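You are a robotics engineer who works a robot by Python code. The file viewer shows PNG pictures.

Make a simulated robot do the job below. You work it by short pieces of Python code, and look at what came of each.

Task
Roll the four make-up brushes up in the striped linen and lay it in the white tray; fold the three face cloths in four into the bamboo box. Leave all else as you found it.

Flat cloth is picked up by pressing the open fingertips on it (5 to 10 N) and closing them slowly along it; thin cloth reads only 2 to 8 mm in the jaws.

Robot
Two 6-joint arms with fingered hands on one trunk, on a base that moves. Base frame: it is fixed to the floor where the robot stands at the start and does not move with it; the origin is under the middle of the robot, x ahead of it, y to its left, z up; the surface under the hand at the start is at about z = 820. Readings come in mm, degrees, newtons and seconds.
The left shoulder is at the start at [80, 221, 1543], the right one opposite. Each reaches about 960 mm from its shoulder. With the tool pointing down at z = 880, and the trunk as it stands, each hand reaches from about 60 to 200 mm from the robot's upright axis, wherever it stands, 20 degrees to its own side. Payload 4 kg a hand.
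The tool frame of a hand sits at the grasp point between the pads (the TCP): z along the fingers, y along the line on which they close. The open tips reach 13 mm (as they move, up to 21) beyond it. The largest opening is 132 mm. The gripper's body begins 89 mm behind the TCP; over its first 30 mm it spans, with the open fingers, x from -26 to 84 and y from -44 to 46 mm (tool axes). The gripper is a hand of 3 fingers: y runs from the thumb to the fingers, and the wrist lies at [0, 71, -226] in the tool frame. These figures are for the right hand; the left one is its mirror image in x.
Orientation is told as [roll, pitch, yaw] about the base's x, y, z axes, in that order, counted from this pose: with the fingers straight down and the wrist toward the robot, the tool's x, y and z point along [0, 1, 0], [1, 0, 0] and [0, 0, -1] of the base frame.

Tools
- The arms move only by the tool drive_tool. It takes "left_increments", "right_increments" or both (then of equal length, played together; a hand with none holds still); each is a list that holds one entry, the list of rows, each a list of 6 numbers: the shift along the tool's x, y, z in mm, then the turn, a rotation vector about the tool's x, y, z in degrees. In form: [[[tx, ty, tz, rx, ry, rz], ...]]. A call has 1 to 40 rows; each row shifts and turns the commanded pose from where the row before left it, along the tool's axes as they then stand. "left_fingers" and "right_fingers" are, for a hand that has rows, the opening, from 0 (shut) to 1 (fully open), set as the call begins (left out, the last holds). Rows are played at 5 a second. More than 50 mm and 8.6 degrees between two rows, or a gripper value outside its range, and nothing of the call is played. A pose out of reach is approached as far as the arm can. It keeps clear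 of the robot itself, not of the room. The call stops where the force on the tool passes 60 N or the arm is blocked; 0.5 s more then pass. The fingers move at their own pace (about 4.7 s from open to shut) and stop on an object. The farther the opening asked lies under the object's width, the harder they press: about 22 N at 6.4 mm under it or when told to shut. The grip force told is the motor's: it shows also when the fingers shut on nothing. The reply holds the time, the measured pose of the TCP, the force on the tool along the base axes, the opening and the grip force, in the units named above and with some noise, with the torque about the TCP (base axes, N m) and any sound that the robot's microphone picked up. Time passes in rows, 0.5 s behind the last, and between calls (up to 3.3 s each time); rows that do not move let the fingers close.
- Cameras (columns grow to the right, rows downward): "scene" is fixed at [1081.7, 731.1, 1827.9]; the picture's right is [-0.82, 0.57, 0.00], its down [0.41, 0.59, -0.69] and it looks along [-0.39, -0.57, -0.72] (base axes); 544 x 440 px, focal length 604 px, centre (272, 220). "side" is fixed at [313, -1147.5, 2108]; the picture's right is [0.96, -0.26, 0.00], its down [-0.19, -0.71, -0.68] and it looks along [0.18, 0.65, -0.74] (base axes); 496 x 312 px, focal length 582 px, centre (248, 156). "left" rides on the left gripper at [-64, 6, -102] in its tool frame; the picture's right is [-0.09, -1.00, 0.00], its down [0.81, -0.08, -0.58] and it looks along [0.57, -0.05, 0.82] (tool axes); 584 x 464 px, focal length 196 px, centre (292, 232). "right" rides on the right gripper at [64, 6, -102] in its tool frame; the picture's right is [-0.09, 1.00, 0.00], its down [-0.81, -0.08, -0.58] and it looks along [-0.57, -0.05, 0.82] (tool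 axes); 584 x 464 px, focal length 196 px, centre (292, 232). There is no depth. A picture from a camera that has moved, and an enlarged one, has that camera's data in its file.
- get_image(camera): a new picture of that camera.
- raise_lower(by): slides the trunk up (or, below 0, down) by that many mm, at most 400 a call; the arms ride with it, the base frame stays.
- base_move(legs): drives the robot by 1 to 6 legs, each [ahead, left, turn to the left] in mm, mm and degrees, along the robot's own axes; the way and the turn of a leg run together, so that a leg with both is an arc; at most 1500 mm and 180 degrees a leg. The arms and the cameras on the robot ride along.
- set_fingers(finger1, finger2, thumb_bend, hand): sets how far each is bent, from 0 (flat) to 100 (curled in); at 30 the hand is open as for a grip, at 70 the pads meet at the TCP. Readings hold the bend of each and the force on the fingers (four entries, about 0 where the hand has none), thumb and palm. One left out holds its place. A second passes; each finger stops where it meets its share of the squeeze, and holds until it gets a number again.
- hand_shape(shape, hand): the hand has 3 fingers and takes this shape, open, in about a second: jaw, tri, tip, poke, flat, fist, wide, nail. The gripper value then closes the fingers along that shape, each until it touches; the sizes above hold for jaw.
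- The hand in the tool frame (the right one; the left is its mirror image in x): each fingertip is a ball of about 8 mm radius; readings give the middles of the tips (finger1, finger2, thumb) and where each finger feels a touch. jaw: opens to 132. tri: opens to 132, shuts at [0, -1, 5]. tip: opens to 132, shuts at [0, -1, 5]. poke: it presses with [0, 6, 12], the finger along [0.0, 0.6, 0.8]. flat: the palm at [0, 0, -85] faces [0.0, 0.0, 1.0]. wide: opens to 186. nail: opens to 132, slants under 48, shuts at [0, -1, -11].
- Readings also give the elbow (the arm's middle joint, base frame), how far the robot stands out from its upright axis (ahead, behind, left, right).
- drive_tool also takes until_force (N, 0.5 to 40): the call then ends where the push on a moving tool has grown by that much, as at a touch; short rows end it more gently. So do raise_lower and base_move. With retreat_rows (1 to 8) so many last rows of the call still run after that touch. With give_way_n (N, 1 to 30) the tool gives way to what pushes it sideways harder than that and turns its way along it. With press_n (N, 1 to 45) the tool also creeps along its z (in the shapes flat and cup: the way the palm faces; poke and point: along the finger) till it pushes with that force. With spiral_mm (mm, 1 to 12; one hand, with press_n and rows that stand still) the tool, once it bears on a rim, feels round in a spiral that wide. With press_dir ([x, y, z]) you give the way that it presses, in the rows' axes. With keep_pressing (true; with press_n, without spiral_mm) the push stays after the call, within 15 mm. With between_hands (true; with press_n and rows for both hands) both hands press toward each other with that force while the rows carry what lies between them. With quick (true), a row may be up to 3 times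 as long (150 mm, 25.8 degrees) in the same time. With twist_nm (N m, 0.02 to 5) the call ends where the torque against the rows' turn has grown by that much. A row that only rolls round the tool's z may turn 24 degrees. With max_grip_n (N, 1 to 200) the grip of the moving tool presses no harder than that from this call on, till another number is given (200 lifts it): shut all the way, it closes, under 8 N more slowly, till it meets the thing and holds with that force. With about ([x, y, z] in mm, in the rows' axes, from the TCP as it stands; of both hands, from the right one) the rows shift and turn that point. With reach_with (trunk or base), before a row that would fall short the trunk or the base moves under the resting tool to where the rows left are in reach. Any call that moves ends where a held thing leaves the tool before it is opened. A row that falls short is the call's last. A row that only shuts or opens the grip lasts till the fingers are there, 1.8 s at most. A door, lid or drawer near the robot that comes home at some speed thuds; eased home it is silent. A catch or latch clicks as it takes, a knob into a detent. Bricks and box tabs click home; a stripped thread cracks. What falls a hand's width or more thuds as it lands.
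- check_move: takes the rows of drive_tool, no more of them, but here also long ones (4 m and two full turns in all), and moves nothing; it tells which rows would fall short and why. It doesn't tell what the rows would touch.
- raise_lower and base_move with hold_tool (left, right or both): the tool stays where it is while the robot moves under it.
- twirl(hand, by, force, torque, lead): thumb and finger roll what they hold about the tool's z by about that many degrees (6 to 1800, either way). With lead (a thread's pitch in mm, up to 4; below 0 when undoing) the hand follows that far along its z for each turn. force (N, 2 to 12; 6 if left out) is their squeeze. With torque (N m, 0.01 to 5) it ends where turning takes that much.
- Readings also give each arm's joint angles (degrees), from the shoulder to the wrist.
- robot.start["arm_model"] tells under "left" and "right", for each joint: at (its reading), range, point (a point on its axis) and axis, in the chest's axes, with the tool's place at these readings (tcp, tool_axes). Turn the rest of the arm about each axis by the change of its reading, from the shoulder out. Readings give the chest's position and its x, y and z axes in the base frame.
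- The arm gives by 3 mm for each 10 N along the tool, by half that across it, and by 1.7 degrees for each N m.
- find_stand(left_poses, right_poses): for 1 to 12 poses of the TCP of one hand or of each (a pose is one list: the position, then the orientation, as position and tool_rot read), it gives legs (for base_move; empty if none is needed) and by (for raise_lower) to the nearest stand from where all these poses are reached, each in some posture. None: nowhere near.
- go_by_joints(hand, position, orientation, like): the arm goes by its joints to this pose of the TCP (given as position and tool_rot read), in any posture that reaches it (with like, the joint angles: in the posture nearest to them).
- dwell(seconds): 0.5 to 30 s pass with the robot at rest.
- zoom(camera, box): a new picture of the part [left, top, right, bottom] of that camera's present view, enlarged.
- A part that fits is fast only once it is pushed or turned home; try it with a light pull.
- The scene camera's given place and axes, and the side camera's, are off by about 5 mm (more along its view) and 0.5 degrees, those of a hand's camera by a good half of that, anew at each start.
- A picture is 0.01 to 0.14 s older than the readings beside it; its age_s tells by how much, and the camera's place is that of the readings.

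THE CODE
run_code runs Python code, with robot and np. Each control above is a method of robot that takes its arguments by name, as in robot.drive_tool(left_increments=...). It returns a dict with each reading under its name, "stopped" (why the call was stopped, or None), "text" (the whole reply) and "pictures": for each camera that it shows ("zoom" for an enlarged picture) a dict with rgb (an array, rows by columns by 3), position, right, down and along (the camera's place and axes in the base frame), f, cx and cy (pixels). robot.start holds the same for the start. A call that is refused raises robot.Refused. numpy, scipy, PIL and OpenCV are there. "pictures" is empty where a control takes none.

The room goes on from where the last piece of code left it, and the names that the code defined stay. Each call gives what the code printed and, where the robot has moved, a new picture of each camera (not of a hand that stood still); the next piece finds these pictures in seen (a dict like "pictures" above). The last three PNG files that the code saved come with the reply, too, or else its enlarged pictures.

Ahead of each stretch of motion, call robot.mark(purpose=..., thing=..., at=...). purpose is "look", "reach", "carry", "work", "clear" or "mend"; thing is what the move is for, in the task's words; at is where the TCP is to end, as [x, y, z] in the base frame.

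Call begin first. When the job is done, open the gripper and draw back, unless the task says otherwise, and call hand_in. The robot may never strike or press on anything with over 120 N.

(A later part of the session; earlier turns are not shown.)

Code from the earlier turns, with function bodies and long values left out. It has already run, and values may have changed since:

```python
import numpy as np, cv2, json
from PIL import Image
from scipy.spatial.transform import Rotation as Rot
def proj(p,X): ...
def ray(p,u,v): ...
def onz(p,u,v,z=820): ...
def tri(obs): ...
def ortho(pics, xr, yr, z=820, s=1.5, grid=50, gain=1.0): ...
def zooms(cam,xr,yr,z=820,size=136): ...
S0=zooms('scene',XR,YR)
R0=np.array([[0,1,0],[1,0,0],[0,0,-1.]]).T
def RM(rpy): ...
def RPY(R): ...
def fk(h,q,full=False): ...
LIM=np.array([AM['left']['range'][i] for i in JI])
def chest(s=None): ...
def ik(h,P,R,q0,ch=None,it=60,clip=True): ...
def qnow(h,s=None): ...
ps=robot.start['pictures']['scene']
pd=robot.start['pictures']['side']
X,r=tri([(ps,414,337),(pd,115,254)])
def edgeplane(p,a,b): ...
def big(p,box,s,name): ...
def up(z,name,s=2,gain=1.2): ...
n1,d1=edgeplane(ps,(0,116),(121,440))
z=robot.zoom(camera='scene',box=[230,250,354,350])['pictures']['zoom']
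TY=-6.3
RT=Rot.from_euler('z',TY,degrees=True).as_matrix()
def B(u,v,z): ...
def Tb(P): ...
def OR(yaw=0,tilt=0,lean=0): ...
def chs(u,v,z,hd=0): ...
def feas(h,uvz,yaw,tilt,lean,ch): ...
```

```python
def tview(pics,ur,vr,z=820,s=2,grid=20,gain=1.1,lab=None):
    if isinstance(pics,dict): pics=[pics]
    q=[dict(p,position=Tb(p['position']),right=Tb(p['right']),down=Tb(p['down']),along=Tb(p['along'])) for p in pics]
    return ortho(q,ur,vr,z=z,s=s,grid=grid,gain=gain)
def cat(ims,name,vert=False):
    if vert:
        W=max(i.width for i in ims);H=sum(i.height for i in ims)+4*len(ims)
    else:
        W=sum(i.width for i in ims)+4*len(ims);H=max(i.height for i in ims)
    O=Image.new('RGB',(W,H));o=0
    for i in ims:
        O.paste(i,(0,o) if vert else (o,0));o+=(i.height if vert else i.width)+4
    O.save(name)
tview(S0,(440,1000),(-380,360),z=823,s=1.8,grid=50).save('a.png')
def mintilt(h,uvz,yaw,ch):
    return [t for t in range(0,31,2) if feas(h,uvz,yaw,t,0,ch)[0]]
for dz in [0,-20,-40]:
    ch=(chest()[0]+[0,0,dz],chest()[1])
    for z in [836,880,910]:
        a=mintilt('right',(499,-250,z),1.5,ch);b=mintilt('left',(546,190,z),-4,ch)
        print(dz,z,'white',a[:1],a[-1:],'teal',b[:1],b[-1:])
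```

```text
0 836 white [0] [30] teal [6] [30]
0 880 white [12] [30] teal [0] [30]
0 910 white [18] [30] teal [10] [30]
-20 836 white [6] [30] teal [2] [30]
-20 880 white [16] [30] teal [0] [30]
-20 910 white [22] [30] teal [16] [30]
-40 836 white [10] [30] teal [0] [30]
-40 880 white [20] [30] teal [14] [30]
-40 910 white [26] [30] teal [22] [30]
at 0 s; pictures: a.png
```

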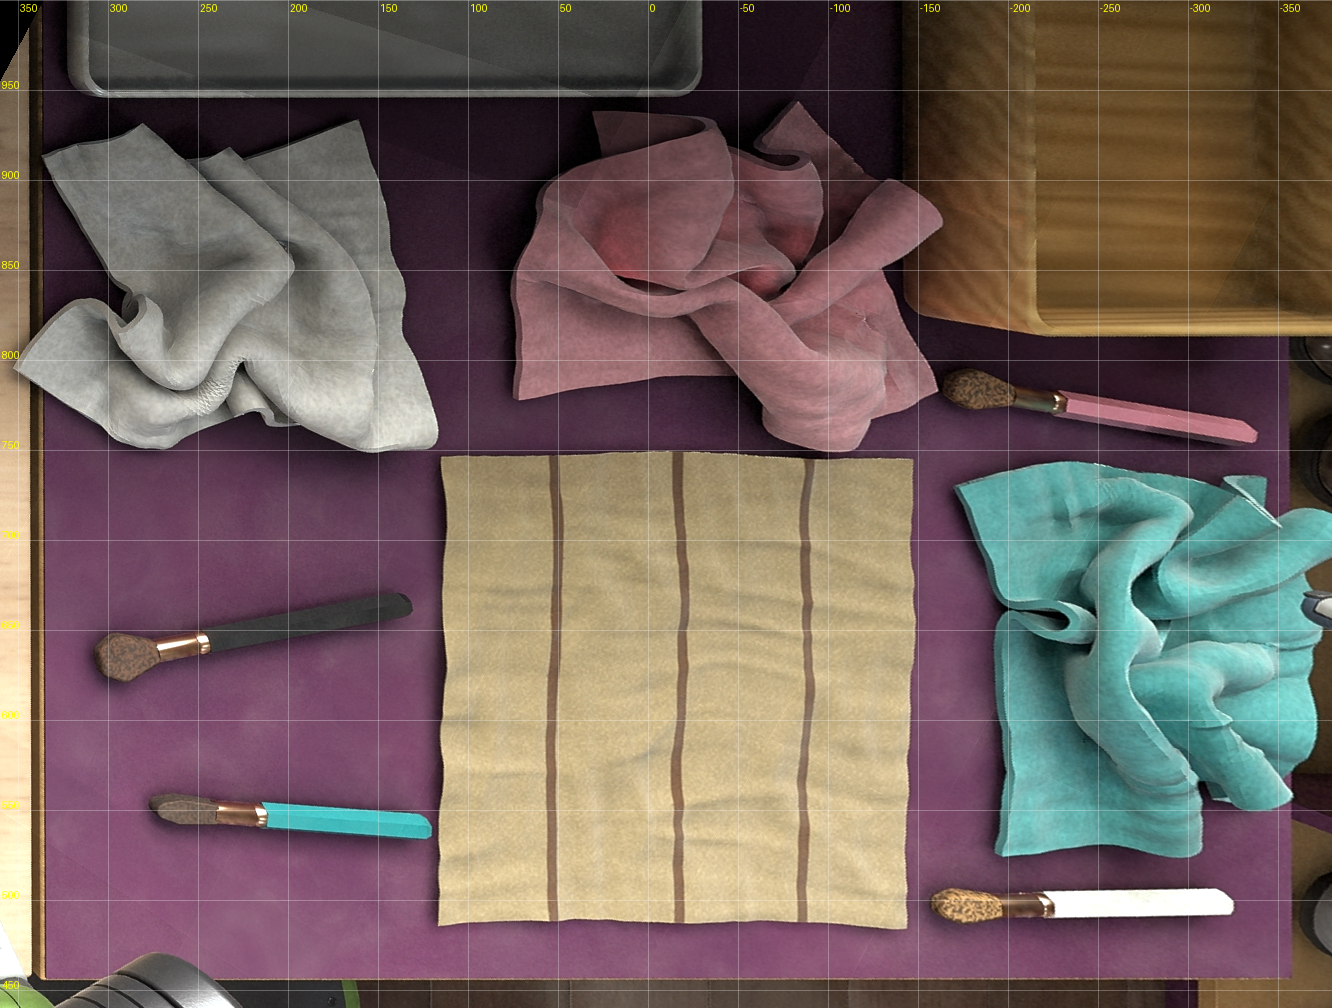

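```python
from scipy.interpolate import PchipInterpolator
st=robot.start
def par(h,s=None):
    s=s or st
    R=RT.T@RM(s[h+'_tool_rot'])@R0.T
    a=Rot.from_matrix(R).as_euler('YXZ',degrees=True)
    yaw=a[2]
    if h=='right' and yaw<-100: yaw+=360
    if h=='left' and yaw>100: yaw-=360
    return np.r_[Tb(s[h+'_position']),yaw,-a[0],a[1]]
def plan(W,step=36,rot=7.0,ease=True,n=None):
    hs=list(W);A={h:np.array([par(h)]+[list(w) for w in W[h]],float) for h in hs}
    seg=np.max([np.maximum(np.linalg.norm(np.diff(A[h][:,:3],axis=0),axis=1)/step,np.linalg.norm(np.diff(A[h][:,3:],axis=0),axis=1)/rot) for h in hs],0)
    s=np.r_[0,np.cumsum(np.maximum(seg,.05))]
    N=n or int(np.ceil(s[-1]+(1.2 if ease else 0)))
    while True:
        w=np.ones(N)
        if ease and N>=3: w[0]=w[-1]=.45
        if ease and N>=7: w[1]=w[-2]=.85
        t=np.r_[0,np.cumsum(w)]/w.sum()*s[-1]
        Q={h:PchipInterpolator(s,A[h])(t) for h in hs}
        rows={h:torows(Q[h]) for h in hs}
        if all(np.linalg.norm(np.array(r)[:,:3],axis=1).max()<49 and np.linalg.norm(np.array(r)[:,3:],axis=1).max()<8.5 for r in rows.values()):break
        N+=1
    return Q,rows
def torows(Q):
    out=[]
    for a,b in zip(Q[:-1],Q[1:]):
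        Ra=OR(*a[3:]);Rb=OR(*b[3:])
        out.append([float(x) for x in np.r_[Ra.T@(B(*b[:3])-B(*a[:3])),Rot.from_matrix(Ra.T@Rb).as_rotvec(degrees=True)]])
    return out
def simq(Q,ch=None,verbose=True):
    ok=True
    for h in Q:
        q=qnow(h);qs=[];es=[]
        for p in Q[h]:
            q,e=ik(h,B(*p[:3]),OR(*p[3:]),q,ch,clip=False);qs.append(q);es.append(e)
        qs=np.array(qs);m=np.minimum(qs-LIM[:,0],LIM[:,1]-qs)[1:].min(0)
        if verbose:print(h,len(qs)-1,'rows; margins',m.round(0),'err',round(max(es),1),'end',qs[-1].round(0),'maxstep',np.abs(np.diff(qs,axis=0)).max().round(0))
        ok&=bool(m.min()>-1 and max(es)<2)
    return ok
def rep(r=None):
    r=r or st
    print('t',r['time'],'stopped:',r['stopped'],'| chest',Tb(r['chest position']).round(0))
    for h in ['left','right']:
        print(' ',h,par(h,r).round(1),'F',r[h+'_force'],'w',r[h+'_gripper_width'],'g',r[h+'_finger_force'],'ff',r[h+'_finger forces'][:5],'q',np.round(qnow(h,r)).tolist())
    for l in r['text'].split('\n'):
        if any(k in l.lower() for k in ['sound','heard','short','note','thud','click']):print('  >>',l)
def upd(r,quiet=False):
    global st
    st=dict(st,**r)
    if not quiet:rep(st)
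    return r
def dry(W,**k):
    Q,rows=plan(W,**k);simq(Q)
    print(robot.check_move(**{h+'_increments':[rows[h][:40]] for h in rows})['text'])
def go(W,f=None,step=36,rot=7.0,ease=True,n=None,hold=0,force=False,**kw):
    Q,rows=plan(W,step,rot,ease,n)
    if not simq(Q,verbose=False) and not force:
        simq(Q);raise RuntimeError('model says out of reach')
    a={h+'_increments':[rows[h]+[[0.]*6]*hold] for h in rows}
    for h,v in (f or {}).items():a[h+'_fingers']=float(v/132)
    return upd(robot.drive_tool(**a,**kw))
def mark(p,t,uvz): robot.mark(purpose=p,thing=t,at=[float(x) for x in B(*uvz[:3]).round(0)])
print(par('left'),par('right'))
W={'right':[(540,-255,915,3,20,0),(499,-245,872,1.5,13,0)],'left':[(535,300,905,0,14,0),(546,192,872,-4,6,0)]}
dry(W)
```

```text
[ 5.21967612e+02  4.59150587e+02  9.31100000e+02  6.30000210e+00
 -8.84226673e-02 -1.10369522e-01] [ 6.24223569e+02 -2.70233207e+02  9.32200000e+02  6.29999048e+00
 -9.93960968e-02 -1.09734256e-02]
right 9 rows; margins [ 95.  71.  46. 156.  -3. 160.] err 0.0 end [  11.    6.   79.   -3. -112.   -6.] maxstep 15.0
left 9 rows; margins [ 90.  85.  41. 153.  -1. 153.] err 0.0 end [ -11.   30.   43.   -0. -107.    1.] maxstep 10.0
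left hand would fall short: row 1, 2 (row 1: joint 5 at its end (1 is at the shoulder); short by 9.0 mm and 1.0 degrees; another posture of the arm reaches the last pose; with reach_with the robot looks for a place from which the rows are in reach)
right hand would fall short: row 1, 2, 3, 4, 5, 6, 7 (row 1: joint 5 at its end (1 is at the shoulder); short by 10.0 mm and 3.0 degrees; another posture of the arm reaches the last pose; with reach_with the robot looks for a place from which the rows are in reach)
left fingertips at the last pose, as now bent (base frame): [[633.0, 106.0, 876.0], [637.0, 129.0, 876.0], [489.0, 144.0, 861.0]]
right fingertips at the last pose, as now bent (base frame): [[542.0, -292.0, 885.0], [540.0, -316.0, 885.0], [396.0, -292.0, 852.0]]
at 0 s; pictures: scene, side
```

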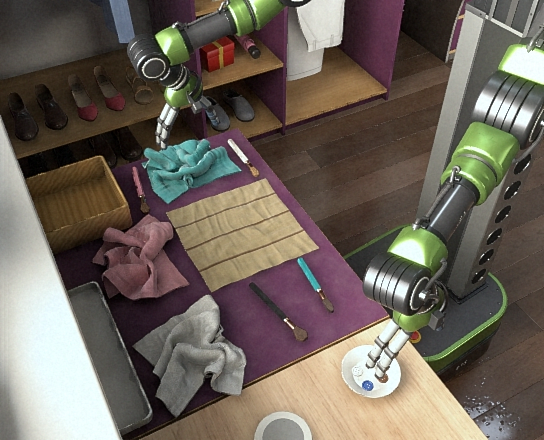

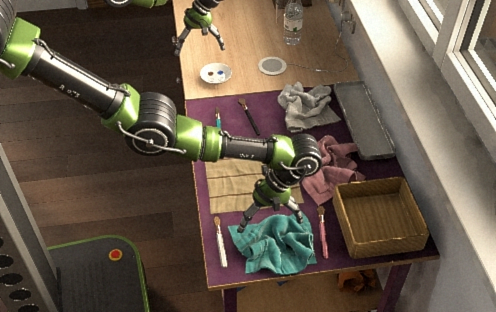

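```python
W={'right':[(610,-268,928,5.5,8,0),(540,-255,912,3,21,0),(499,-245,872,1.5,14,0)],'left':[(523,440,928,5.5,7,0),(535,300,903,0,15,0),(546,192,872,-4,6,0)]}
Q,rows=plan(W,step=24,rot=5);simq(Q)
c=robot.check_move(left_increments=[rows['left']],right_increments=[rows['right']]);print(c['text'])
if 'fall short' not in c['text']:
    mark('reach','white and teal make-up brushes',(499,-245,836))
    r=go(W,f={'left':26,'right':26},step=24,rot=5);print(r['text'])
```

```text
right 14 rows; margins [ 95.  70.  41. 156.  -1. 160.] err 0.0 end [  11.    5.   80.   -3. -111.   -6.] maxstep 11.0
left 14 rows; margins [ 89.  85.  41. 152.  -0. 152.] err 0.0 end [ -11.   30.   43.   -0. -107.    1.] maxstep 8.0
right hand would fall short: row 1, 2, 3, 4, 5, 6, 7, 8, 9, 10, 11 (row 1: joint 5 at its end (1 is at the shoulder); short by 3.0 mm and 2.0 degrees; another posture of the arm reaches the last pose; with reach_with the robot looks for a place from which the rows are in reach)
left fingertips at the last pose, as now bent (base frame): [[633.0, 105.0, 876.0], [637.0, 129.0, 876.0], [489.0, 144.0, 861.0]]
right fingertips at the last pose, as now bent (base frame): [[541.0, -292.0, 886.0], [539.0, -316.0, 886.0], [396.0, -292.0, 851.0]]
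at 0 s; pictures: scene, side
```

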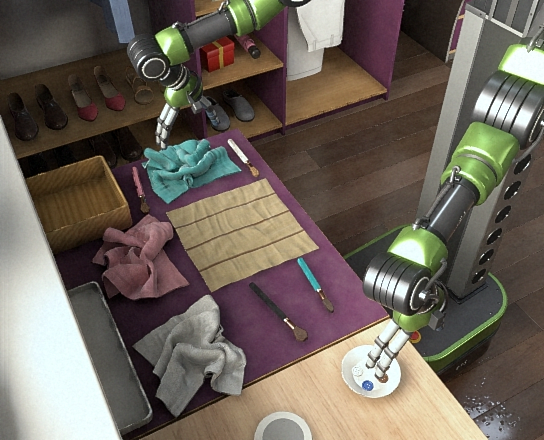

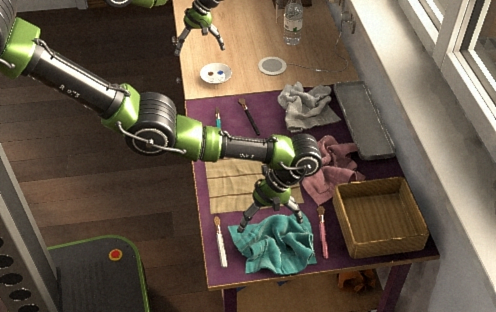

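```python
W={'right':[(620,-269,929,6,9,0),(540,-255,912,3,25,0),(499,-245,872,1.5,17,0)],'left':[(523,440,928,5.5,8,0),(535,300,903,0,15,0),(546,192,872,-4,6,0)]}
Q,rows=plan(W,step=24,rot=5);simq(Q)
c=robot.check_move(left_increments=[rows['left']],right_increments=[rows['right']]);print(c['text'])
if 'fall short' not in c['text'] or ('row 1 (' in c['text']):
    mark('reach','white and teal make-up brushes',(499,-245,836))
    r=go(W,f={'left':26,'right':26},step=24,rot=5);print(r['text'])
```

```text
right 14 rows; margins [ 95.  68.  39. 156.  -0. 160.] err 0.0 end [  11.    3.   82.   -3. -109.   -6.] maxstep 10.0
left 14 rows; margins [ 89.  85.  41. 152.  -0. 152.] err 0.0 end [ -11.   30.   43.   -0. -107.    1.] maxstep 9.0
every row is in reach
left fingertips at the last pose, as now bent (base frame): [[633.0, 106.0, 876.0], [637.0, 129.0, 876.0], [489.0, 144.0, 861.0]]
right fingertips at the last pose, as now bent (base frame): [[541.0, -292.0, 890.0], [538.0, -316.0, 890.0], [397.0, -293.0, 847.0]]
t 4.2 stopped: None | chest [   4.   -0. 1543.]
  left [ 5.449e+02  1.920e+02  8.725e+02 -3.900e+00  6.200e+00  1.000e-01] F [0.1, 0.0, -0.6] w 23.8 g 0.0 ff [0.0, 0.0, 0.0, 0.1, 0.0] q [-11.0, 29.0, 46.0, -0.0, -108.0, 1.0]
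  right [ 497.3 -245.6  873.1    1.6   16.9   -0. ] F [0.6, -0.7, 0.4] w 25.9 g 0.1 ff [0.0, 0.0, 0.0, 0.0, 0.0] q [11.0, 3.0, 84.0, -3.0, -109.0, -7.0]
time: 4.2
left_position: [562.7, 131.0, 872.5]
left_tool_rot: [0.5, -6.2, -10.2]
left_force: [0.1, 0.0, -0.6]
left_ft_torque: [0.03, 0.03, -0.03]
left_gripper_width: 23.8
left_finger_force: 0.0
left_shape: jaw
left_bend: [62.0, 62.0, 63.0]
left_finger forces: [0.0, 0.0, 0.0, 0.1, 0.0, 0.0]
left_fingertips: [[-12.4, 21.3, 4.7], [11.8, 20.7, 4.8], [0.9, -21.6, 4.2]]
left_joint angles: [-10.7, 28.9, 0.0, 45.8, -0.1, -108.3, 0.8]
left_elbow: [291.0, 181.0, 1233.0]
right_position: [467.3, -298.7, 873.1]
right_tool_rot: [-0.5, -16.9, -4.6]
right_force: [0.6, -0.7, 0.4]
right_ft_torque: [0.14, 0.1, 0.04]
right_gripper_width: 25.9
right_finger_force: 0.1
right_shape: jaw
right_bend: [62.0, 62.0, 62.0]
right_finger forces: [0.0, 0.0, 0.0, 0.0, 0.0, 0.0]
right_fingertips: [[12.4, 20.6, 5.2], [-11.7, 21.3, 4.1], [-0.1, -21.8, 3.4]]
right_joint angles: [11.1, 2.7, 0.0, 83.7, -3.1, -109.1, -6.7]
right_elbow: [134.0, -231.0, 1170.0]
left joints allow a turn about the tool's z of: [170.0, -170.0]
right joints allow a turn about the tool's z of: [170.0, -160.0]
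trunk travel left (down, up): [-796.0, 44.0]
robot x, y, heading: [-0.0, -3.0, 0.2]
stands out: [670.0, 290.0, 300.0, 340.0]
chest position: [3.8, -0.6, 1543.2]
chest axes: [[1.0, 0.0, -0.0024], [0.0, 1.0, 0.0004], [0.0024, -0.0004, 1.0]]
at 4 s; pictures: scene, right, left, side
```

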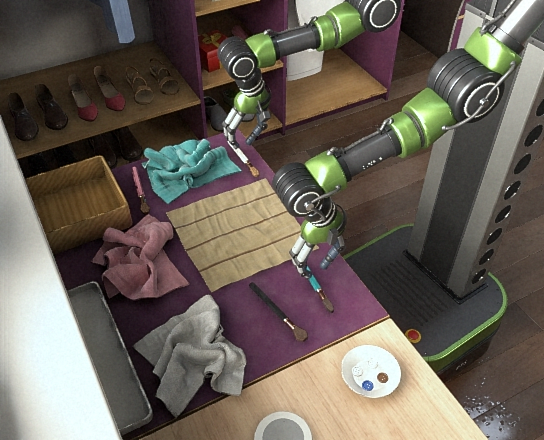

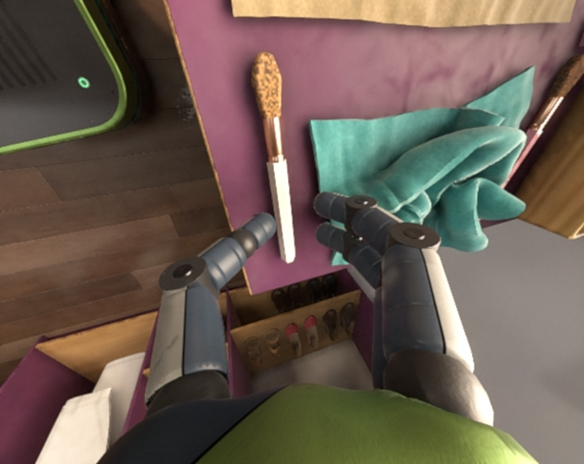

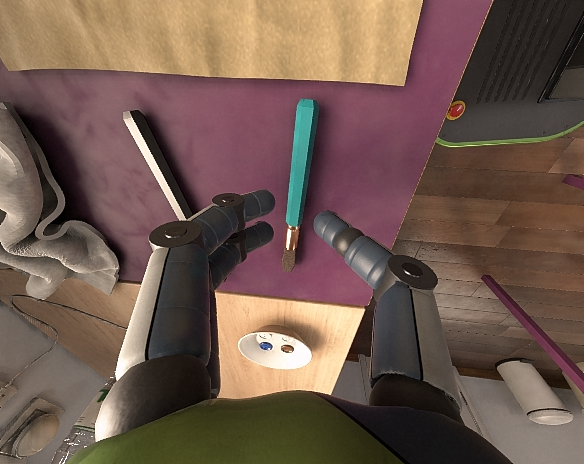

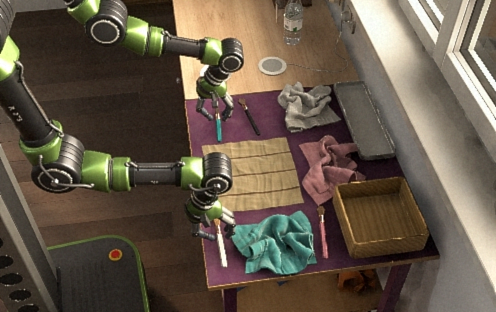

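```python
np.set_printoptions(suppress=True,linewidth=200)
P1=dict(seen)
cat([tview(P1['left'],(440,760),(60,340),z=826,s=2.2),tview(P1['right'],(440,760),(-380,-100),z=826,s=2.2)],'a.png')
pr0=robot.start['pictures']['right']
for a,b in [((181,80),(310,120)),((433,48),(532,67))]:
    X,e=tri([(pr0,*a),(P1['right'],*b)]);print(Tb(X).round(1),e)
for h,pt in [('left',(546,192,872)),('right',(499,-245,872))]:
    p=P1[h];R=RM(st[h+'_tool_rot'])
    print(h,[proj(p,np.array(st[h+'_position'])+R@np.array(t))[0].round(0) for t in st[h+'_fingertips']])
```

```text
[ 528.3 -196.7  823.4] [0.25531922585122335, 0.25531922585128103]
[ 734.6 -174.   820.9] [0.7874967730188003, 0.7874967730187128]
left [array([258., 198.]), array([259., 232.]), array([326., 223.])]
right [array([326., 198.]), array([327., 232.]), array([259., 223.])]
at 4 s; pictures: a.png
```

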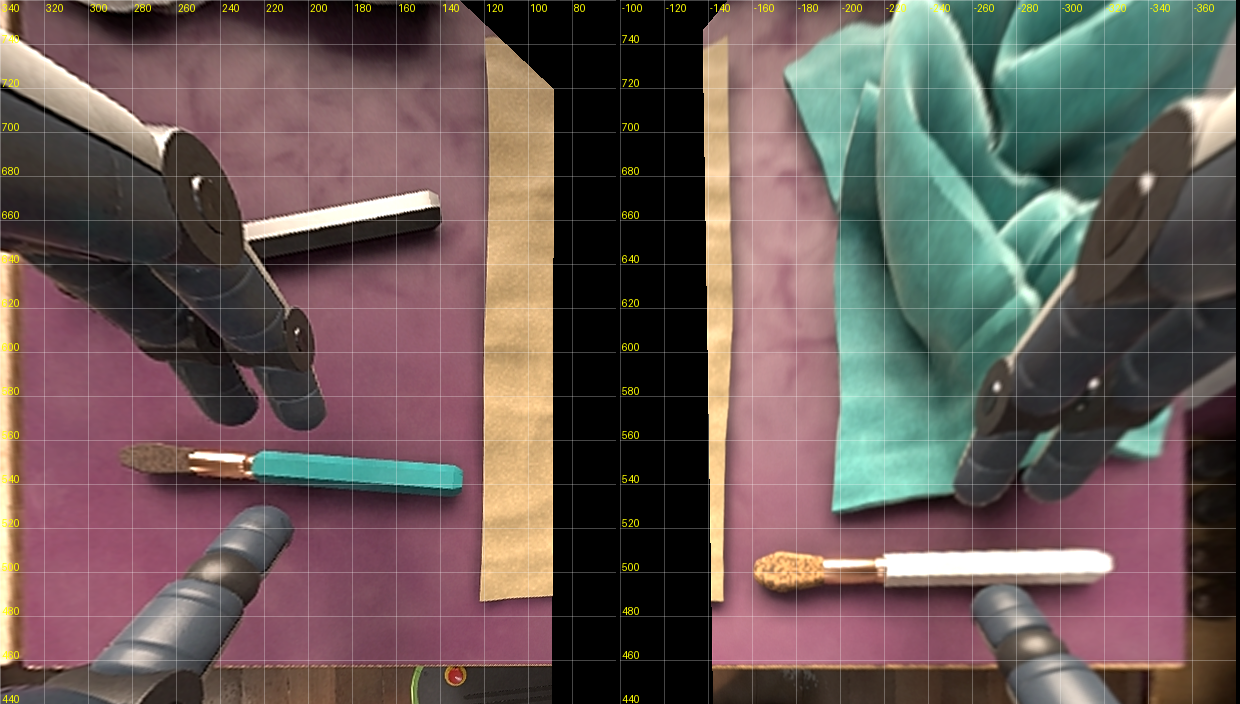

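```python
W={'right':[(500.5,-246,837,1.4,5,0)],'left':[(546,198,837,-4,6,0)]}
Q,rows=plan(W,step=12,rot=4);simq(Q)
c=robot.check_move(left_increments=[rows['left']],right_increments=[rows['right']]);print(c['text'])
if 'fall short' not in c['text']:
    r=go(W,step=12,rot=4)
    Z=[0.]*6
    r=upd(robot.drive_tool(left_increments=[[Z]*4],right_increments=[[Z]*4],press_n=3));print(r['text'])
```

```text
right 5 rows; margins [ 96.  70.  60. 160.   4. 166.] err 0.0 end [  10.   14.   62.   -4. -111.   -6.] maxstep 6.0
left 5 rows; margins [ 96.  85.  19. 164.   9. 171.] err 0.0 end [-10.  39.  21.  -0. -94.  -0.] maxstep 7.0
every row is in reach
left fingertips at the last pose, as now bent (base frame): [[583.0, 121.0, 834.0], [587.0, 145.0, 835.0], [543.0, 141.0, 831.0]]
right fingertips at the last pose, as now bent (base frame): [[493.0, -289.0, 834.0], [491.0, -313.0, 834.0], [449.0, -297.0, 831.0]]
t 6.0 stopped: None | chest [   4.   -0. 1543.]
  left [545.8 198.2 837.1  -3.9   6.2   0.1] F [0.1, 0.5, 1.0] w 24.5 g 0.0 ff [0.0, 0.0, 0.0, 0.1, 1.2] q [-10.0, 35.0, 29.0, -0.0, -97.0, 0.0]
  right [ 500.6 -245.9  837.     1.4    5.2   -0.2] F [0.3, 0.2, 0.3] w 25.9 g 0.1 ff [0.1, 0.0, 0.0, 0.0, 0.1] q [10.0, 13.0, 64.0, -4.0, -111.0, -6.0]
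t 7.5 stopped: None | chest [   4.   -0. 1543.]
  left [546.3 197.8 836.6  -4.3   6.1  -0.1] F [-1.0, 0.0, 0.8] w 25.9 g 0.0 ff [0.0, 0.0, 0.0, 0.1, 0.8] q [-10.0, 36.0, 27.0, -1.0, -96.0, -0.0]
  right [ 501.2 -245.8  836.5    1.3    5.1   -0.1] F [0.1, 0.5, 4.1] w 26.3 g 0.0 ff [0.1, 0.1, 0.0, 0.0, 3.6] q [10.0, 13.0, 63.0, -4.0, -111.0, -6.0]
time: 7.5
left_position: [564.7, 136.7, 836.6]
left_tool_rot: [0.4, -6.1, -10.6]
left_force: [-1.0, 0.0, 0.8]
left_mean force: [-0.3, -0.31, 2.13]
left_ft_torque: [-0.04, -0.09, 0.0]
left_gripper_width: 25.9
left_finger_force: 0.0
left_shape: jaw
left_bend: [62.0, 62.0, 62.0]
left_finger forces: [0.0, 0.0, 0.0, 0.1, 0.8, 0.0]
left_fingertips: [[-12.4, 21.3, 4.7], [11.8, 20.7, 4.8], [0.9, -21.6, 4.2]]
left_touch: [-, -, [-3.9, -23.6, 14.3]]
left_joint angles: [-10.1, 35.7, 0.0, 26.9, -0.6, -96.4, -0.2]
left_elbow: [326.0, 177.0, 1261.0]
right_position: [471.2, -299.3, 836.5]
right_tool_rot: [-0.2, -5.1, -5.0]
right_force: [0.1, 0.5, 4.1]
right_mean force: [0.19, 0.35, 2.52]
right_ft_torque: [0.0, 0.12, 0.0]
right_gripper_width: 26.3
right_finger_force: 0.0
right_shape: jaw
right_bend: [62.0, 62.0, 62.0]
right_finger forces: [0.1, 0.1, 0.0, 0.0, 3.6, 0.0]
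right_fingertips: [[12.4, 20.6, 5.2], [-11.7, 21.3, 4.1], [-0.1, -21.8, 3.4]]
right_touch: [-, -, [2.4, -24.0, 14.8]]
right_joint angles: [10.5, 13.3, 0.0, 63.0, -3.6, -110.8, -5.7]
right_elbow: [201.0, -243.0, 1187.0]
left joints allow a turn about the tool's z of: [170.0, -170.0]
right joints allow a turn about the tool's z of: [180.0, -170.0]
trunk travel left (down, up): [-796.0, 44.0]
robot x, y, heading: [-0.0, -3.0, 0.2]
stands out: [670.0, 290.0, 300.0, 350.0]
chest position: [3.5, -0.5, 1543.2]
chest axes: [[1.0, 0.0, -0.0023], [0.0, 1.0, 0.0003], [0.0023, -0.0003, 1.0]]
at 8 s; pictures: scene, right, left, side
```

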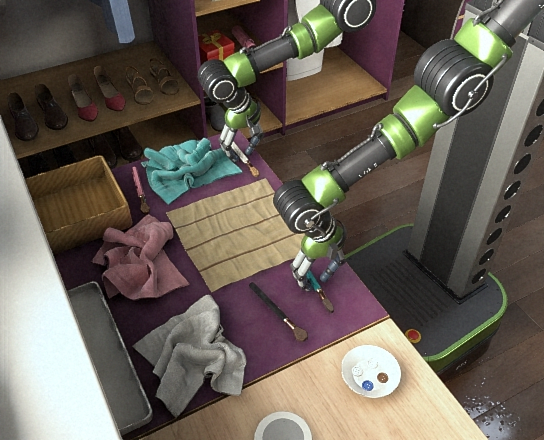

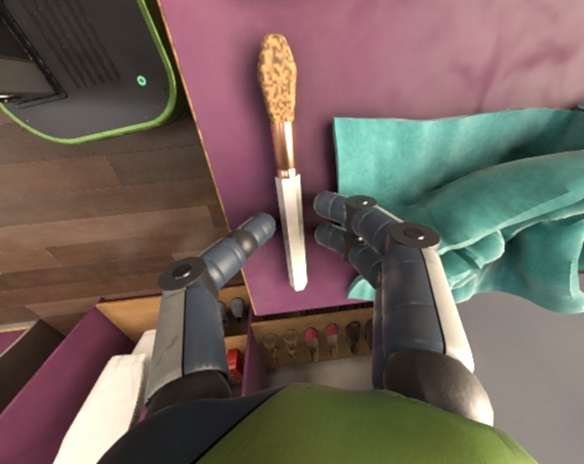

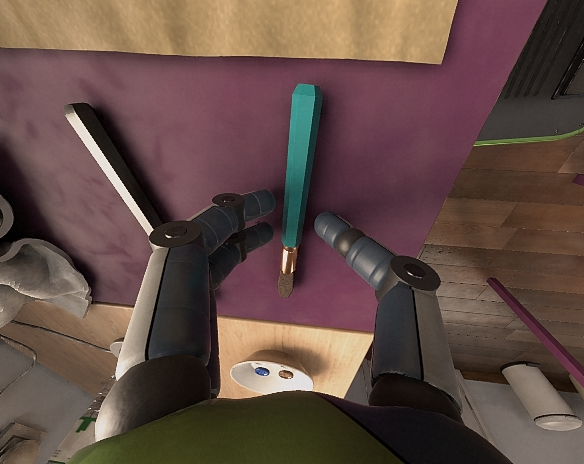

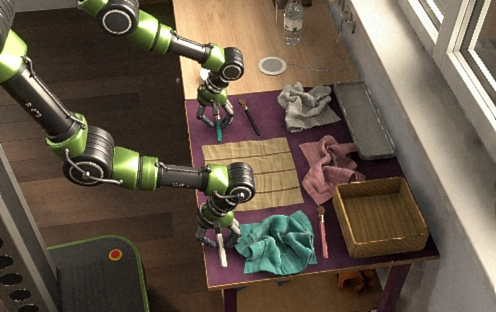

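```python
for tl in [1,2,3]:
    W={'right':[(501,-246,834.7+.42*tl,1.4,tl,0)],'left':[(546,198,834.7+.42*tl,-4.2,tl,0)]}
    Q,rows=plan(W,n=2)
    c=robot.check_move(left_increments=[rows['left']],right_increments=[rows['right']]);print(tl,c['text'].split('\n')[:2])
    if 'fall short' not in c['text']:break
r=go(W,n=2,hold=6,f={'left':0,'right':0},max_grip_n=10,force=True);print(r['text'])
```

```text
1 ['every row is in reach', 'left fingertips at the last pose, as now bent (base frame): [[582.0, 121.0, 831.0], [586.0, 145.0, 831.0], [542.0, 141.0, 831.0]]']
t 9.2 stopped: None | chest [   4.   -0. 1543.]
  left [545.6 197.9 836.3  -3.9   4.1  -0.1] F [-0.4, 0.3, 1.3] w 7.2 g 5.0 ff [2.1, 2.5, 0.0, 0.0, 4.4] q [-10.0, 42.0, 13.0, -0.0, -91.0, 0.0]
  right [ 501.2 -246.   835.5    1.3    1.2    0.2] F [0.0, 0.5, 1.9] w 8.3 g 5.4 ff [2.2, 2.4, 0.0, 0.1, 4.6] q [11.0, 16.0, 58.0, -4.0, -113.0, -6.0]
time: 9.2
left_position: [564.0, 136.8, 836.3]
left_tool_rot: [0.2, -4.1, -10.2]
left_force: [-0.4, 0.3, 1.3]
left_mean force: [-0.65, 0.33, 2.09]
left_ft_torque: [-0.02, -0.08, -0.03]
left_gripper_width: 7.2
left_finger_force: 5.0
left_shape: jaw
left_bend: [69.0, 68.0, 67.0]
left_finger forces: [2.1, 2.5, 0.0, 0.0, 4.4, 0.1]
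left_fingertips: [[-11.6, 9.7, 5.0], [11.8, 11.2, 4.6], [0.1, -12.9, 3.8]]
left_touch: [[-10.8, 4.6, 8.0], [11.6, 4.4, 8.3], [0.6, -7.3, 7.4]]
left_joint angles: [-10.0, 42.5, 0.0, 13.2, -0.3, -91.4, 0.0]
left_elbow: [357.0, 172.0, 1292.0]
right_position: [471.2, -299.5, 835.5]
right_tool_rot: [0.2, -1.2, -5.0]
right_force: [0.0, 0.5, 1.9]
right_mean force: [-0.38, 0.52, 1.67]
right_ft_torque: [-0.06, -0.01, 0.01]
right_gripper_width: 8.3
right_finger_force: 5.4
right_shape: jaw
right_bend: [68.0, 67.0, 68.0]
right_finger forces: [2.2, 2.4, 0.0, 0.1, 4.6, 0.1]
right_fingertips: [[12.1, 12.2, 4.1], [-12.6, 11.8, 4.0], [-0.2, -12.6, 4.1]]
right_touch: [[10.9, 6.1, 8.3], [-12.4, 7.1, 7.9], [0.3, -6.3, 7.0]]
right_joint angles: [10.6, 16.5, 0.0, 57.6, -3.6, -112.6, -5.9]
right_elbow: [221.0, -247.0, 1194.0]
left joints allow a turn about the tool's z of: [170.0, -170.0]
right joints allow a turn about the tool's z of: [180.0, -170.0]
trunk travel left (down, up): [-796.0, 44.0]
robot x, y, heading: [-0.0, -3.0, 0.2]
stands out: [680.0, 290.0, 300.0, 350.0]
chest position: [4.2, -0.7, 1543.0]
chest axes: [[1.0, 0.0, -0.0027], [0.0, 1.0, 0.0004], [0.0027, -0.0004, 1.0]]
at 9 s; pictures: scene, right, left, side
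```

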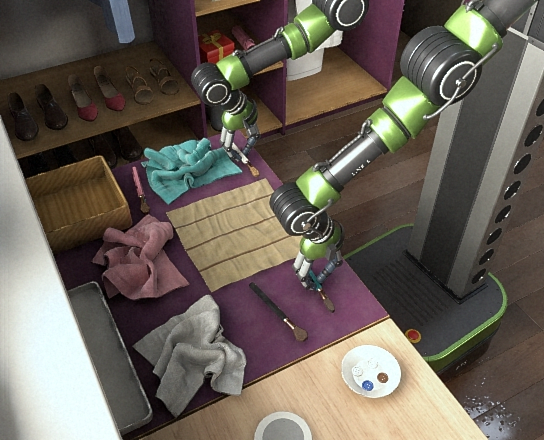

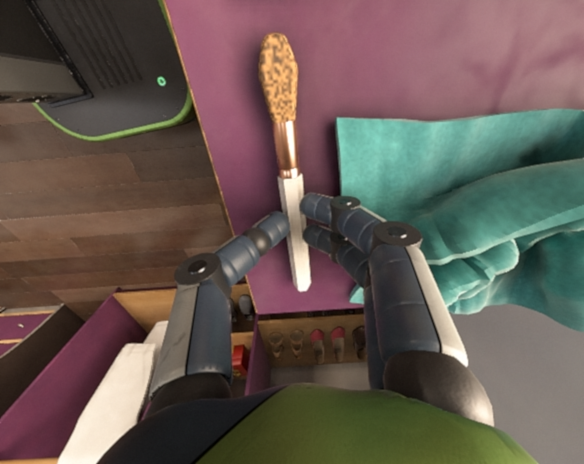

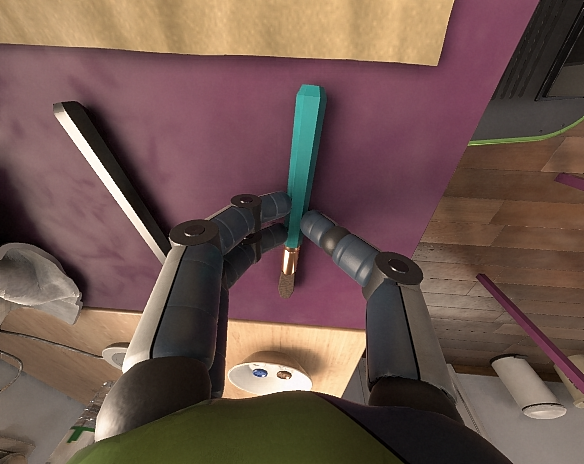

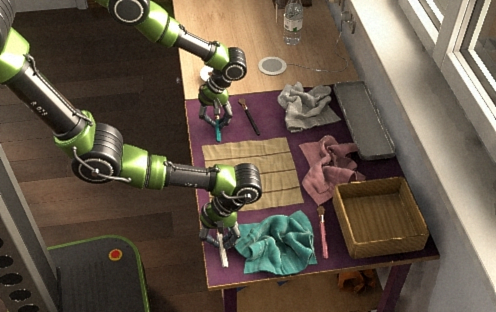

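```python
mark('carry','white and teal make-up brushes to the striped linen',(645,-17,840))
W={'right':[(501,-246,850,1.4,7,0),(501,-244,880,5,18,0)],'left':[(546,198,850,-4,4,0),(545,196,880,-8,8,0)]}
Q,rows=plan(W,step=9,rot=4);simq(Q)
c=robot.check_move(left_increments=[rows['left']],right_increments=[rows['right']]);print(c['text'].split('\n')[:2])
if 'fall short' not in c['text']:
    r=go(W,step=9,rot=4)
```

```text
right 7 rows; margins [ 96.  69.  57. 159.   3. 163.] err 0.0 end [  10.    3.   84.   -5. -109.   -9.] maxstep 6.0
left 7 rows; margins [ 96.  84.  16. 161.   6. 169.] err 4.8 end [ -11.   27.   50.   -3. -109.   -3.] maxstep 15.0
['every row is in reach', 'left fingertips at the last pose, as now bent (base frame): [[569.0, 121.0, 877.0], [576.0, 144.0, 878.0], [550.0, 138.0, 875.0]]']
right 7 rows; margins [ 96.  69.  57. 159.   3. 163.] err 0.0 end [  10.    3.   84.   -5. -109.   -9.] maxstep 6.0
left 7 rows; margins [ 96.  84.  16. 161.   6. 169.] err 4.8 end [ -11.   27.   50.   -3. -109.   -3.] maxstep 15.0
Traceback (most recent call last):
  File "code14", line 7, in <module>
    r=go(W,step=9,rot=4)
  File "code8", line 61, in go
    simq(Q);raise RuntimeError('model says out of reach')
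            ^^^^^^^^^^^^^^^^^^^^^^^^^^^^^^^^^^^^^^^^^^^^^
RuntimeError: model says out of reach
at 9 s; pictures: scene, side
```

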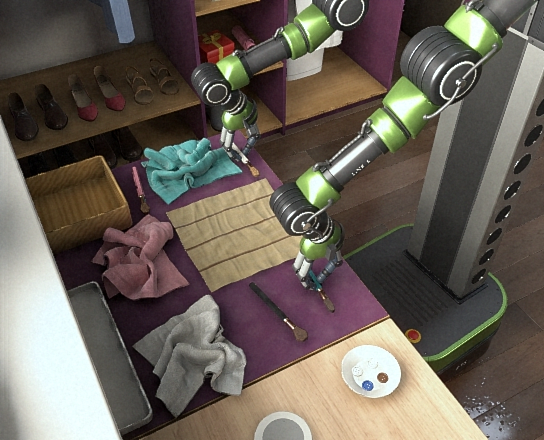

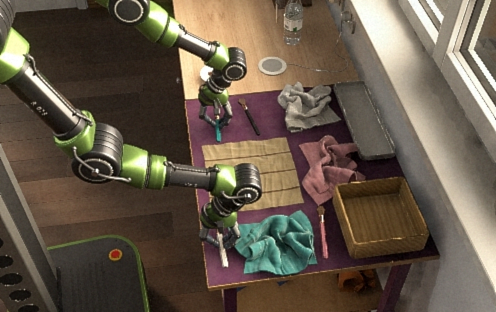

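```python
def chk(rows):
    return robot.check_move(**{h+'_increments':[rows[h][:40]] for h in rows})['text']
def go(W,f=None,step=36,rot=7.0,ease=True,n=None,hold=0,force=False,quiet=False,**kw):
    Q,rows=plan(W,step,rot,ease,n)
    t=chk(rows)
    if 'every row is in reach' not in t and not force:
        simq(Q);print(t);raise RuntimeError('not in reach')
    a={h+'_increments':[rows[h]+[[0.]*6]*hold] for h in rows}
    for h,v in (f or {}).items():a[h+'_fingers']=float(v/132)
    return upd(robot.drive_tool(**a,**kw),quiet)
r=go(W,step=9,rot=4);print(r['left_touch'],r['right_touch'])
```

```text
t 10.5 stopped: stopped in row 5 (left hand): the held thing left the tool; the commanded pose is now the measured one | chest [   3.   -0. 1543.]
  left [544.3 198.1 863.1  -4.9   4.8   0.2] F [-0.5, 0.0, -1.0] w 0.0 g 7.0 ff [0.0, 0.0, 0.1, 0.0, 0.0] q [-10.0, 32.0, 39.0, -1.0, -106.0, -1.0]
  right [ 500.7 -245.2  861.3    2.    11.3   -0. ] F [0.2, -0.2, -0.1] w 0.0 g 7.1 ff [0.0, 0.0, 0.0, 0.0, 0.1] q [11.0, 7.0, 76.0, -4.0, -112.0, -7.0]
Traceback (most recent call last):
  File "code15", line 12, in <module>
    r=go(W,step=9,rot=4);print(r['left_touch'],r['right_touch'])
                               ~^^^^^^^^^^^^^^
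KeyError: 'left_touch'
at 10 s; pictures: scene, right, left, side
```

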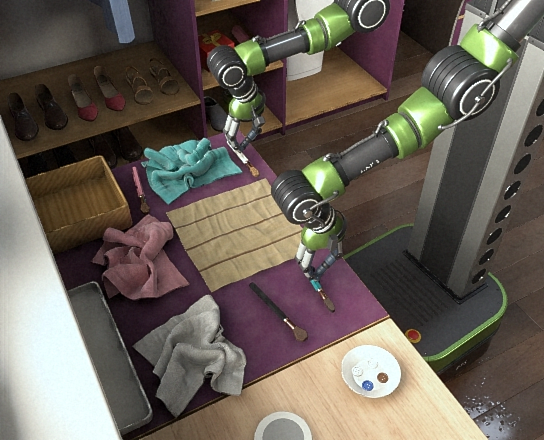

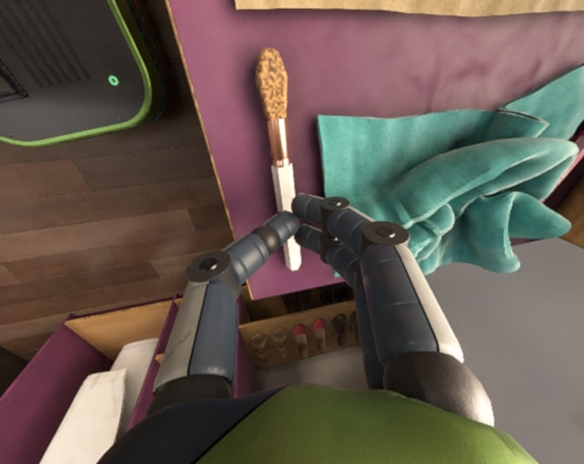

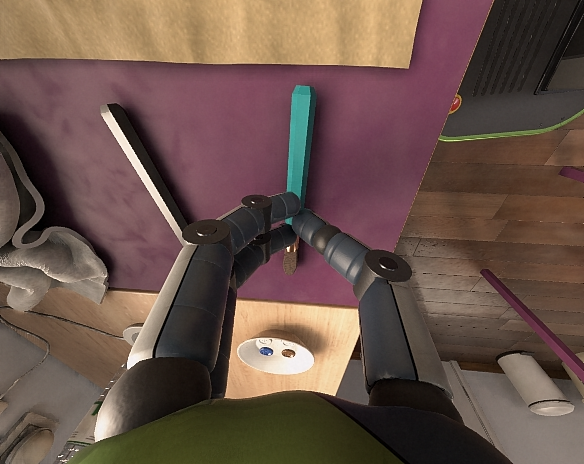

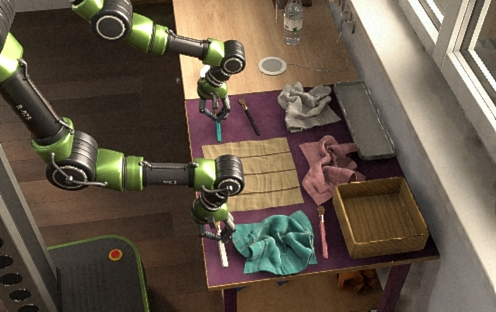

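```python
mark('mend','white and teal make-up brushes',(501,-246,830))
for h in ['left','right']:
    r=upd(robot.hand_shape(shape='nail',hand=h),True)
print(r['text'])
```

```text
time: 12.3
left_position: [563.3, 137.0, 862.7]
left_tool_rot: [0.6, -4.8, -11.2]
left_force: [-0.7, 0.0, -0.5]
left_ft_torque: [0.02, -0.11, -0.02]
left_gripper_width: 132.1
left_finger_force: 0.0
left_shape: nail
left_bend: [30.0, 30.0, 30.0]
left_finger forces: [0.0, 0.0, 0.0, 0.0, 0.0, 0.1]
left_fingertips: [[-12.7, 75.0, 5.0], [12.1, 73.9, 6.3], [-0.2, -75.1, 4.8]]
left_joint angles: [-10.2, 31.6, 0.0, 39.1, -1.0, -105.8, -0.7]
left_elbow: [305.0, 180.0, 1244.0]
right_position: [471.2, -298.7, 860.9]
right_tool_rot: [-0.4, -11.2, -4.3]
right_force: [0.7, -0.2, 0.1]
right_ft_torque: [0.05, 0.09, -0.02]
right_gripper_width: 132.1
right_finger_force: 0.1
right_shape: nail
right_bend: [34.0, 34.0, 30.0]
right_finger forces: [0.0, 0.1, 0.1, 0.0, 0.0, 0.0]
right_fingertips: [[11.7, 65.8, 9.0], [-11.9, 65.6, 8.3], [-0.2, -69.8, 4.8]]
right_joint angles: [10.6, 7.4, 0.0, 75.7, -3.6, -111.5, -6.6]
right_elbow: [165.0, -237.0, 1176.0]
trunk travel left (down, up): [-796.0, 44.0]
robot x, y, heading: [-0.0, -3.0, 0.2]
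stands out: [670.0, 290.0, 300.0, 340.0]
chest position: [4.1, -0.7, 1543.3]
chest axes: [[1.0, 0.0, -0.0027], [0.0, 1.0, 0.0004], [0.0027, -0.0004, 1.0]]
at 12 s; pictures: scene, right, left, side
```

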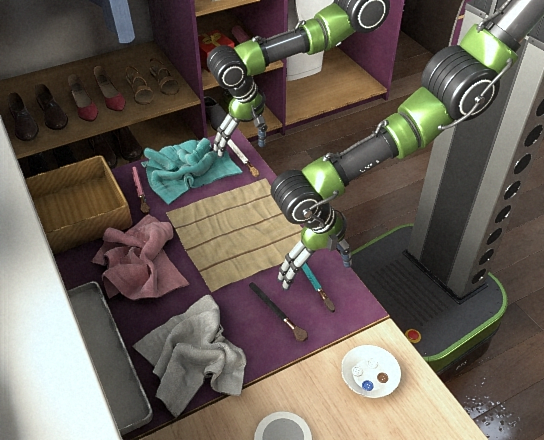

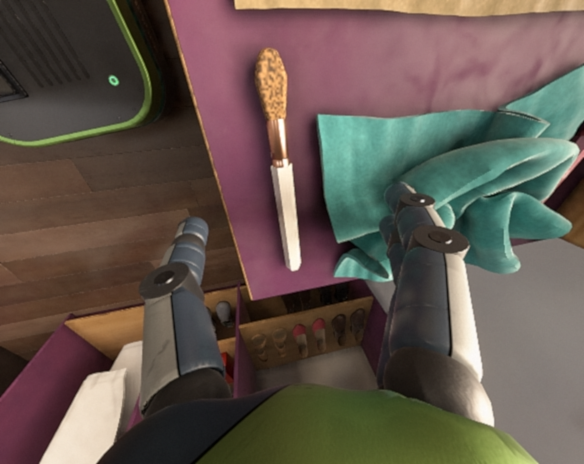

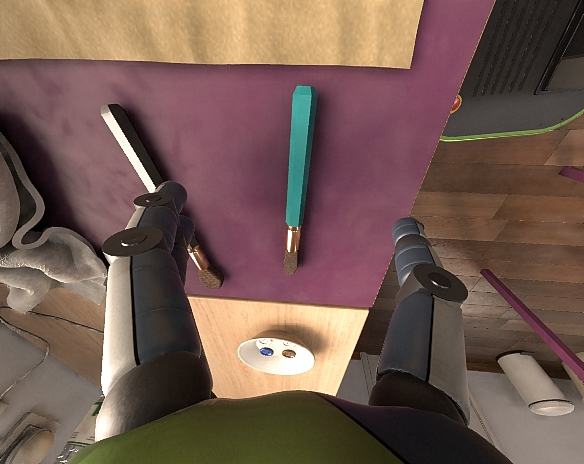

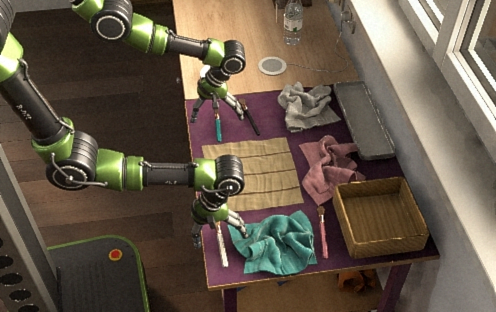

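```python
W={'right':[(501,-246,848,1.4,11,0)],'left':[(546,198,848,-4.2,8,0)]}
for bu,bv,hd in [(0,0,6.3),(50,-6,4),(100,-12,2),(150,-17,0)]:
    print([feas(h,W[h][0][:3],*W[h][0][3:],chs(bu,bv,1543,hd))[1].round(0) for h in W])
r=go(W,n=16,f={'left':27,'right':27})
print(r['left_fingertips'],r['right_fingertips'])
r=upd(robot.base_move(legs=[[148,-22,-6.5]],hold_tool='both'));print(r['text'])
```

```text
[array([  11.,    9.,   71.,   -3., -109.,   -6.]), array([ -10.,   31.,   37.,   -1., -100.,   -0.])]
[array([   7.,    2.,   80.,   -3., -111.,   -5.]), array([  -7.,   17.,   60.,   -1., -109.,   -1.])]
[array([   4.,   -5.,   87.,   -2., -111.,   -4.]), array([  -5.,    7.,   74.,   -1., -112.,   -2.])]
[array([   1.,  -11.,   93.,   -2., -111.,   -3.]), array([  -2.,   -3.,   84.,   -2., -114.,   -2.])]
t 16.1 stopped: None | chest [   4.   -0. 1543.]
  left [545.6 198.2 848.3  -4.4   8.1  -0.1] F [0.1, 0.0, 0.0] w 27.4 g 0.1 ff [0.0, 0.0, 0.0, 0.0, 0.0] q [-10.0, 30.0, 40.0, -1.0, -102.0, -0.0]
  right [ 500.5 -246.2  847.8    1.5   11.1   -0.1] F [0.3, -0.6, 0.8] w 26.3 g 0.0 ff [0.1, 0.0, 0.0, 0.0, 0.1] q [11.0, 8.0, 73.0, -3.0, -109.0, -6.0]
[[-12.0, 21.5, -10.8], [12.1, 21.7, -11.2], [0.5, -24.1, -11.8]] [[12.4, 22.4, -10.3], [-12.2, 21.5, -11.5], [-0.5, -22.4, -11.8]]
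t 19.9 stopped: None | chest [ 151.  -14. 1543.]
  left [544.9 198.6 848.8  -4.2   7.9  -0.3] F [-0.2, -1.0, -0.4] w 27.4 g 0.1 ff [0.1, 0.0, 0.0, 0.0, 0.0] q [-2.0, -3.0, 85.0, -2.0, -114.0, -2.0]
  right [ 500.4 -245.2  848.2    1.6   11.2    0. ] F [-0.1, -0.7, 0.9] w 26.3 g 0.1 ff [0.0, 0.0, 0.0, 0.0, 0.0] q [1.0, -11.0, 94.0, -2.0, -111.0, -3.0]
time: 19.9
left_position: [563.4, 137.6, 848.8]
left_tool_rot: [0.3, -7.9, -10.5]
left_force: [-0.2, -1.0, -0.4]
left_ft_torque: [0.2, -0.02, -0.01]
left_gripper_width: 27.4
left_finger_force: 0.1
left_shape: nail
left_bend: [67.0, 67.0, 48.0]
left_finger forces: [0.1, 0.0, 0.0, 0.0, 0.0, 0.1]
left_fingertips: [[-12.0, 21.5, -10.8], [12.1, 21.7, -11.2], [0.5, -24.1, -11.8]]
left_joint angles: [-1.8, -2.8, 0.0, 84.9, -1.6, -114.2, -2.4]
left_elbow: [270.0, 177.0, 1167.0]
right_position: [470.5, -298.6, 848.2]
right_tool_rot: [-0.3, -11.2, -4.7]
right_force: [-0.1, -0.7, 0.9]
right_ft_torque: [0.14, -0.02, 0.01]
right_gripper_width: 26.3
right_finger_force: 0.1
right_shape: nail
right_bend: [67.0, 67.0, 48.0]
right_finger forces: [0.0, 0.0, 0.0, 0.0, 0.0, 0.0]
right_fingertips: [[12.4, 22.4, -10.3], [-12.2, 21.5, -11.5], [-0.5, -22.4, -11.8]]
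right_joint angles: [1.4, -11.4, 0.0, 93.5, -1.9, -110.8, -3.2]
right_elbow: [165.0, -254.0, 1168.0]
trunk travel left (down, up): [-796.0, 44.0]
robot x, y, heading: [145.7, -31.9, -6.2]
stands out: [490.0, 290.0, 300.0, 290.0]
chest position: [148.1, -30.2, 1543.2]
chest axes: [[0.9936, -0.1128, -0.0009], [0.1128, 0.9936, -0.0002], [0.001, 0.0001, 1.0]]
at 20 s; pictures: scene, right, left, side
```

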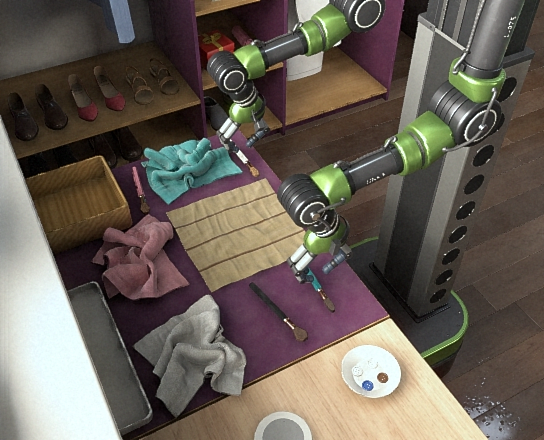

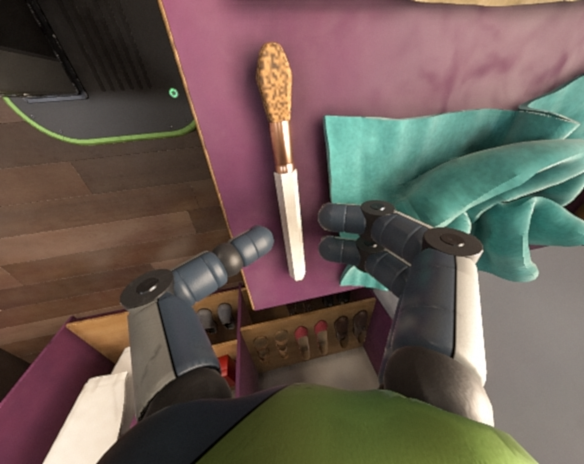

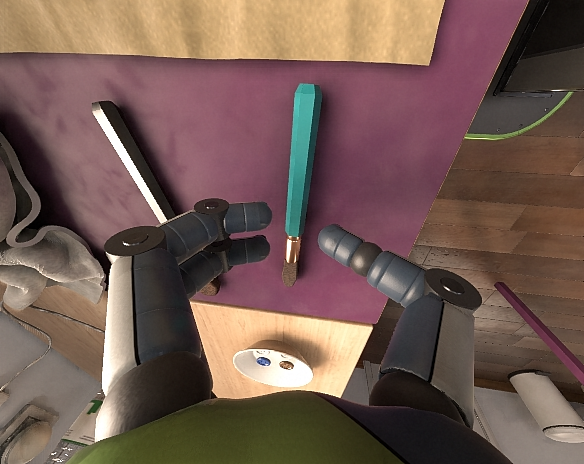

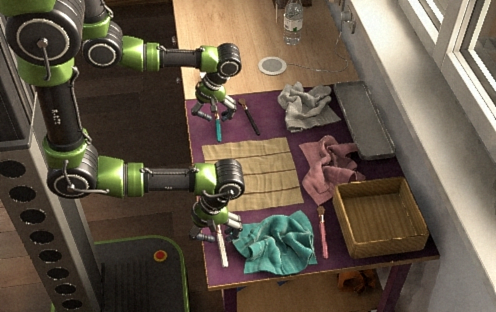

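```python
cat([tview(seen['left'],(460,640),(100,310),z=826.5,s=3,grid=10),tview(seen['right'],(440,620),(-350,-140),z=826.5,s=3,grid=10)],'a.png')
```

```text
at 20 s; pictures: a.png
```

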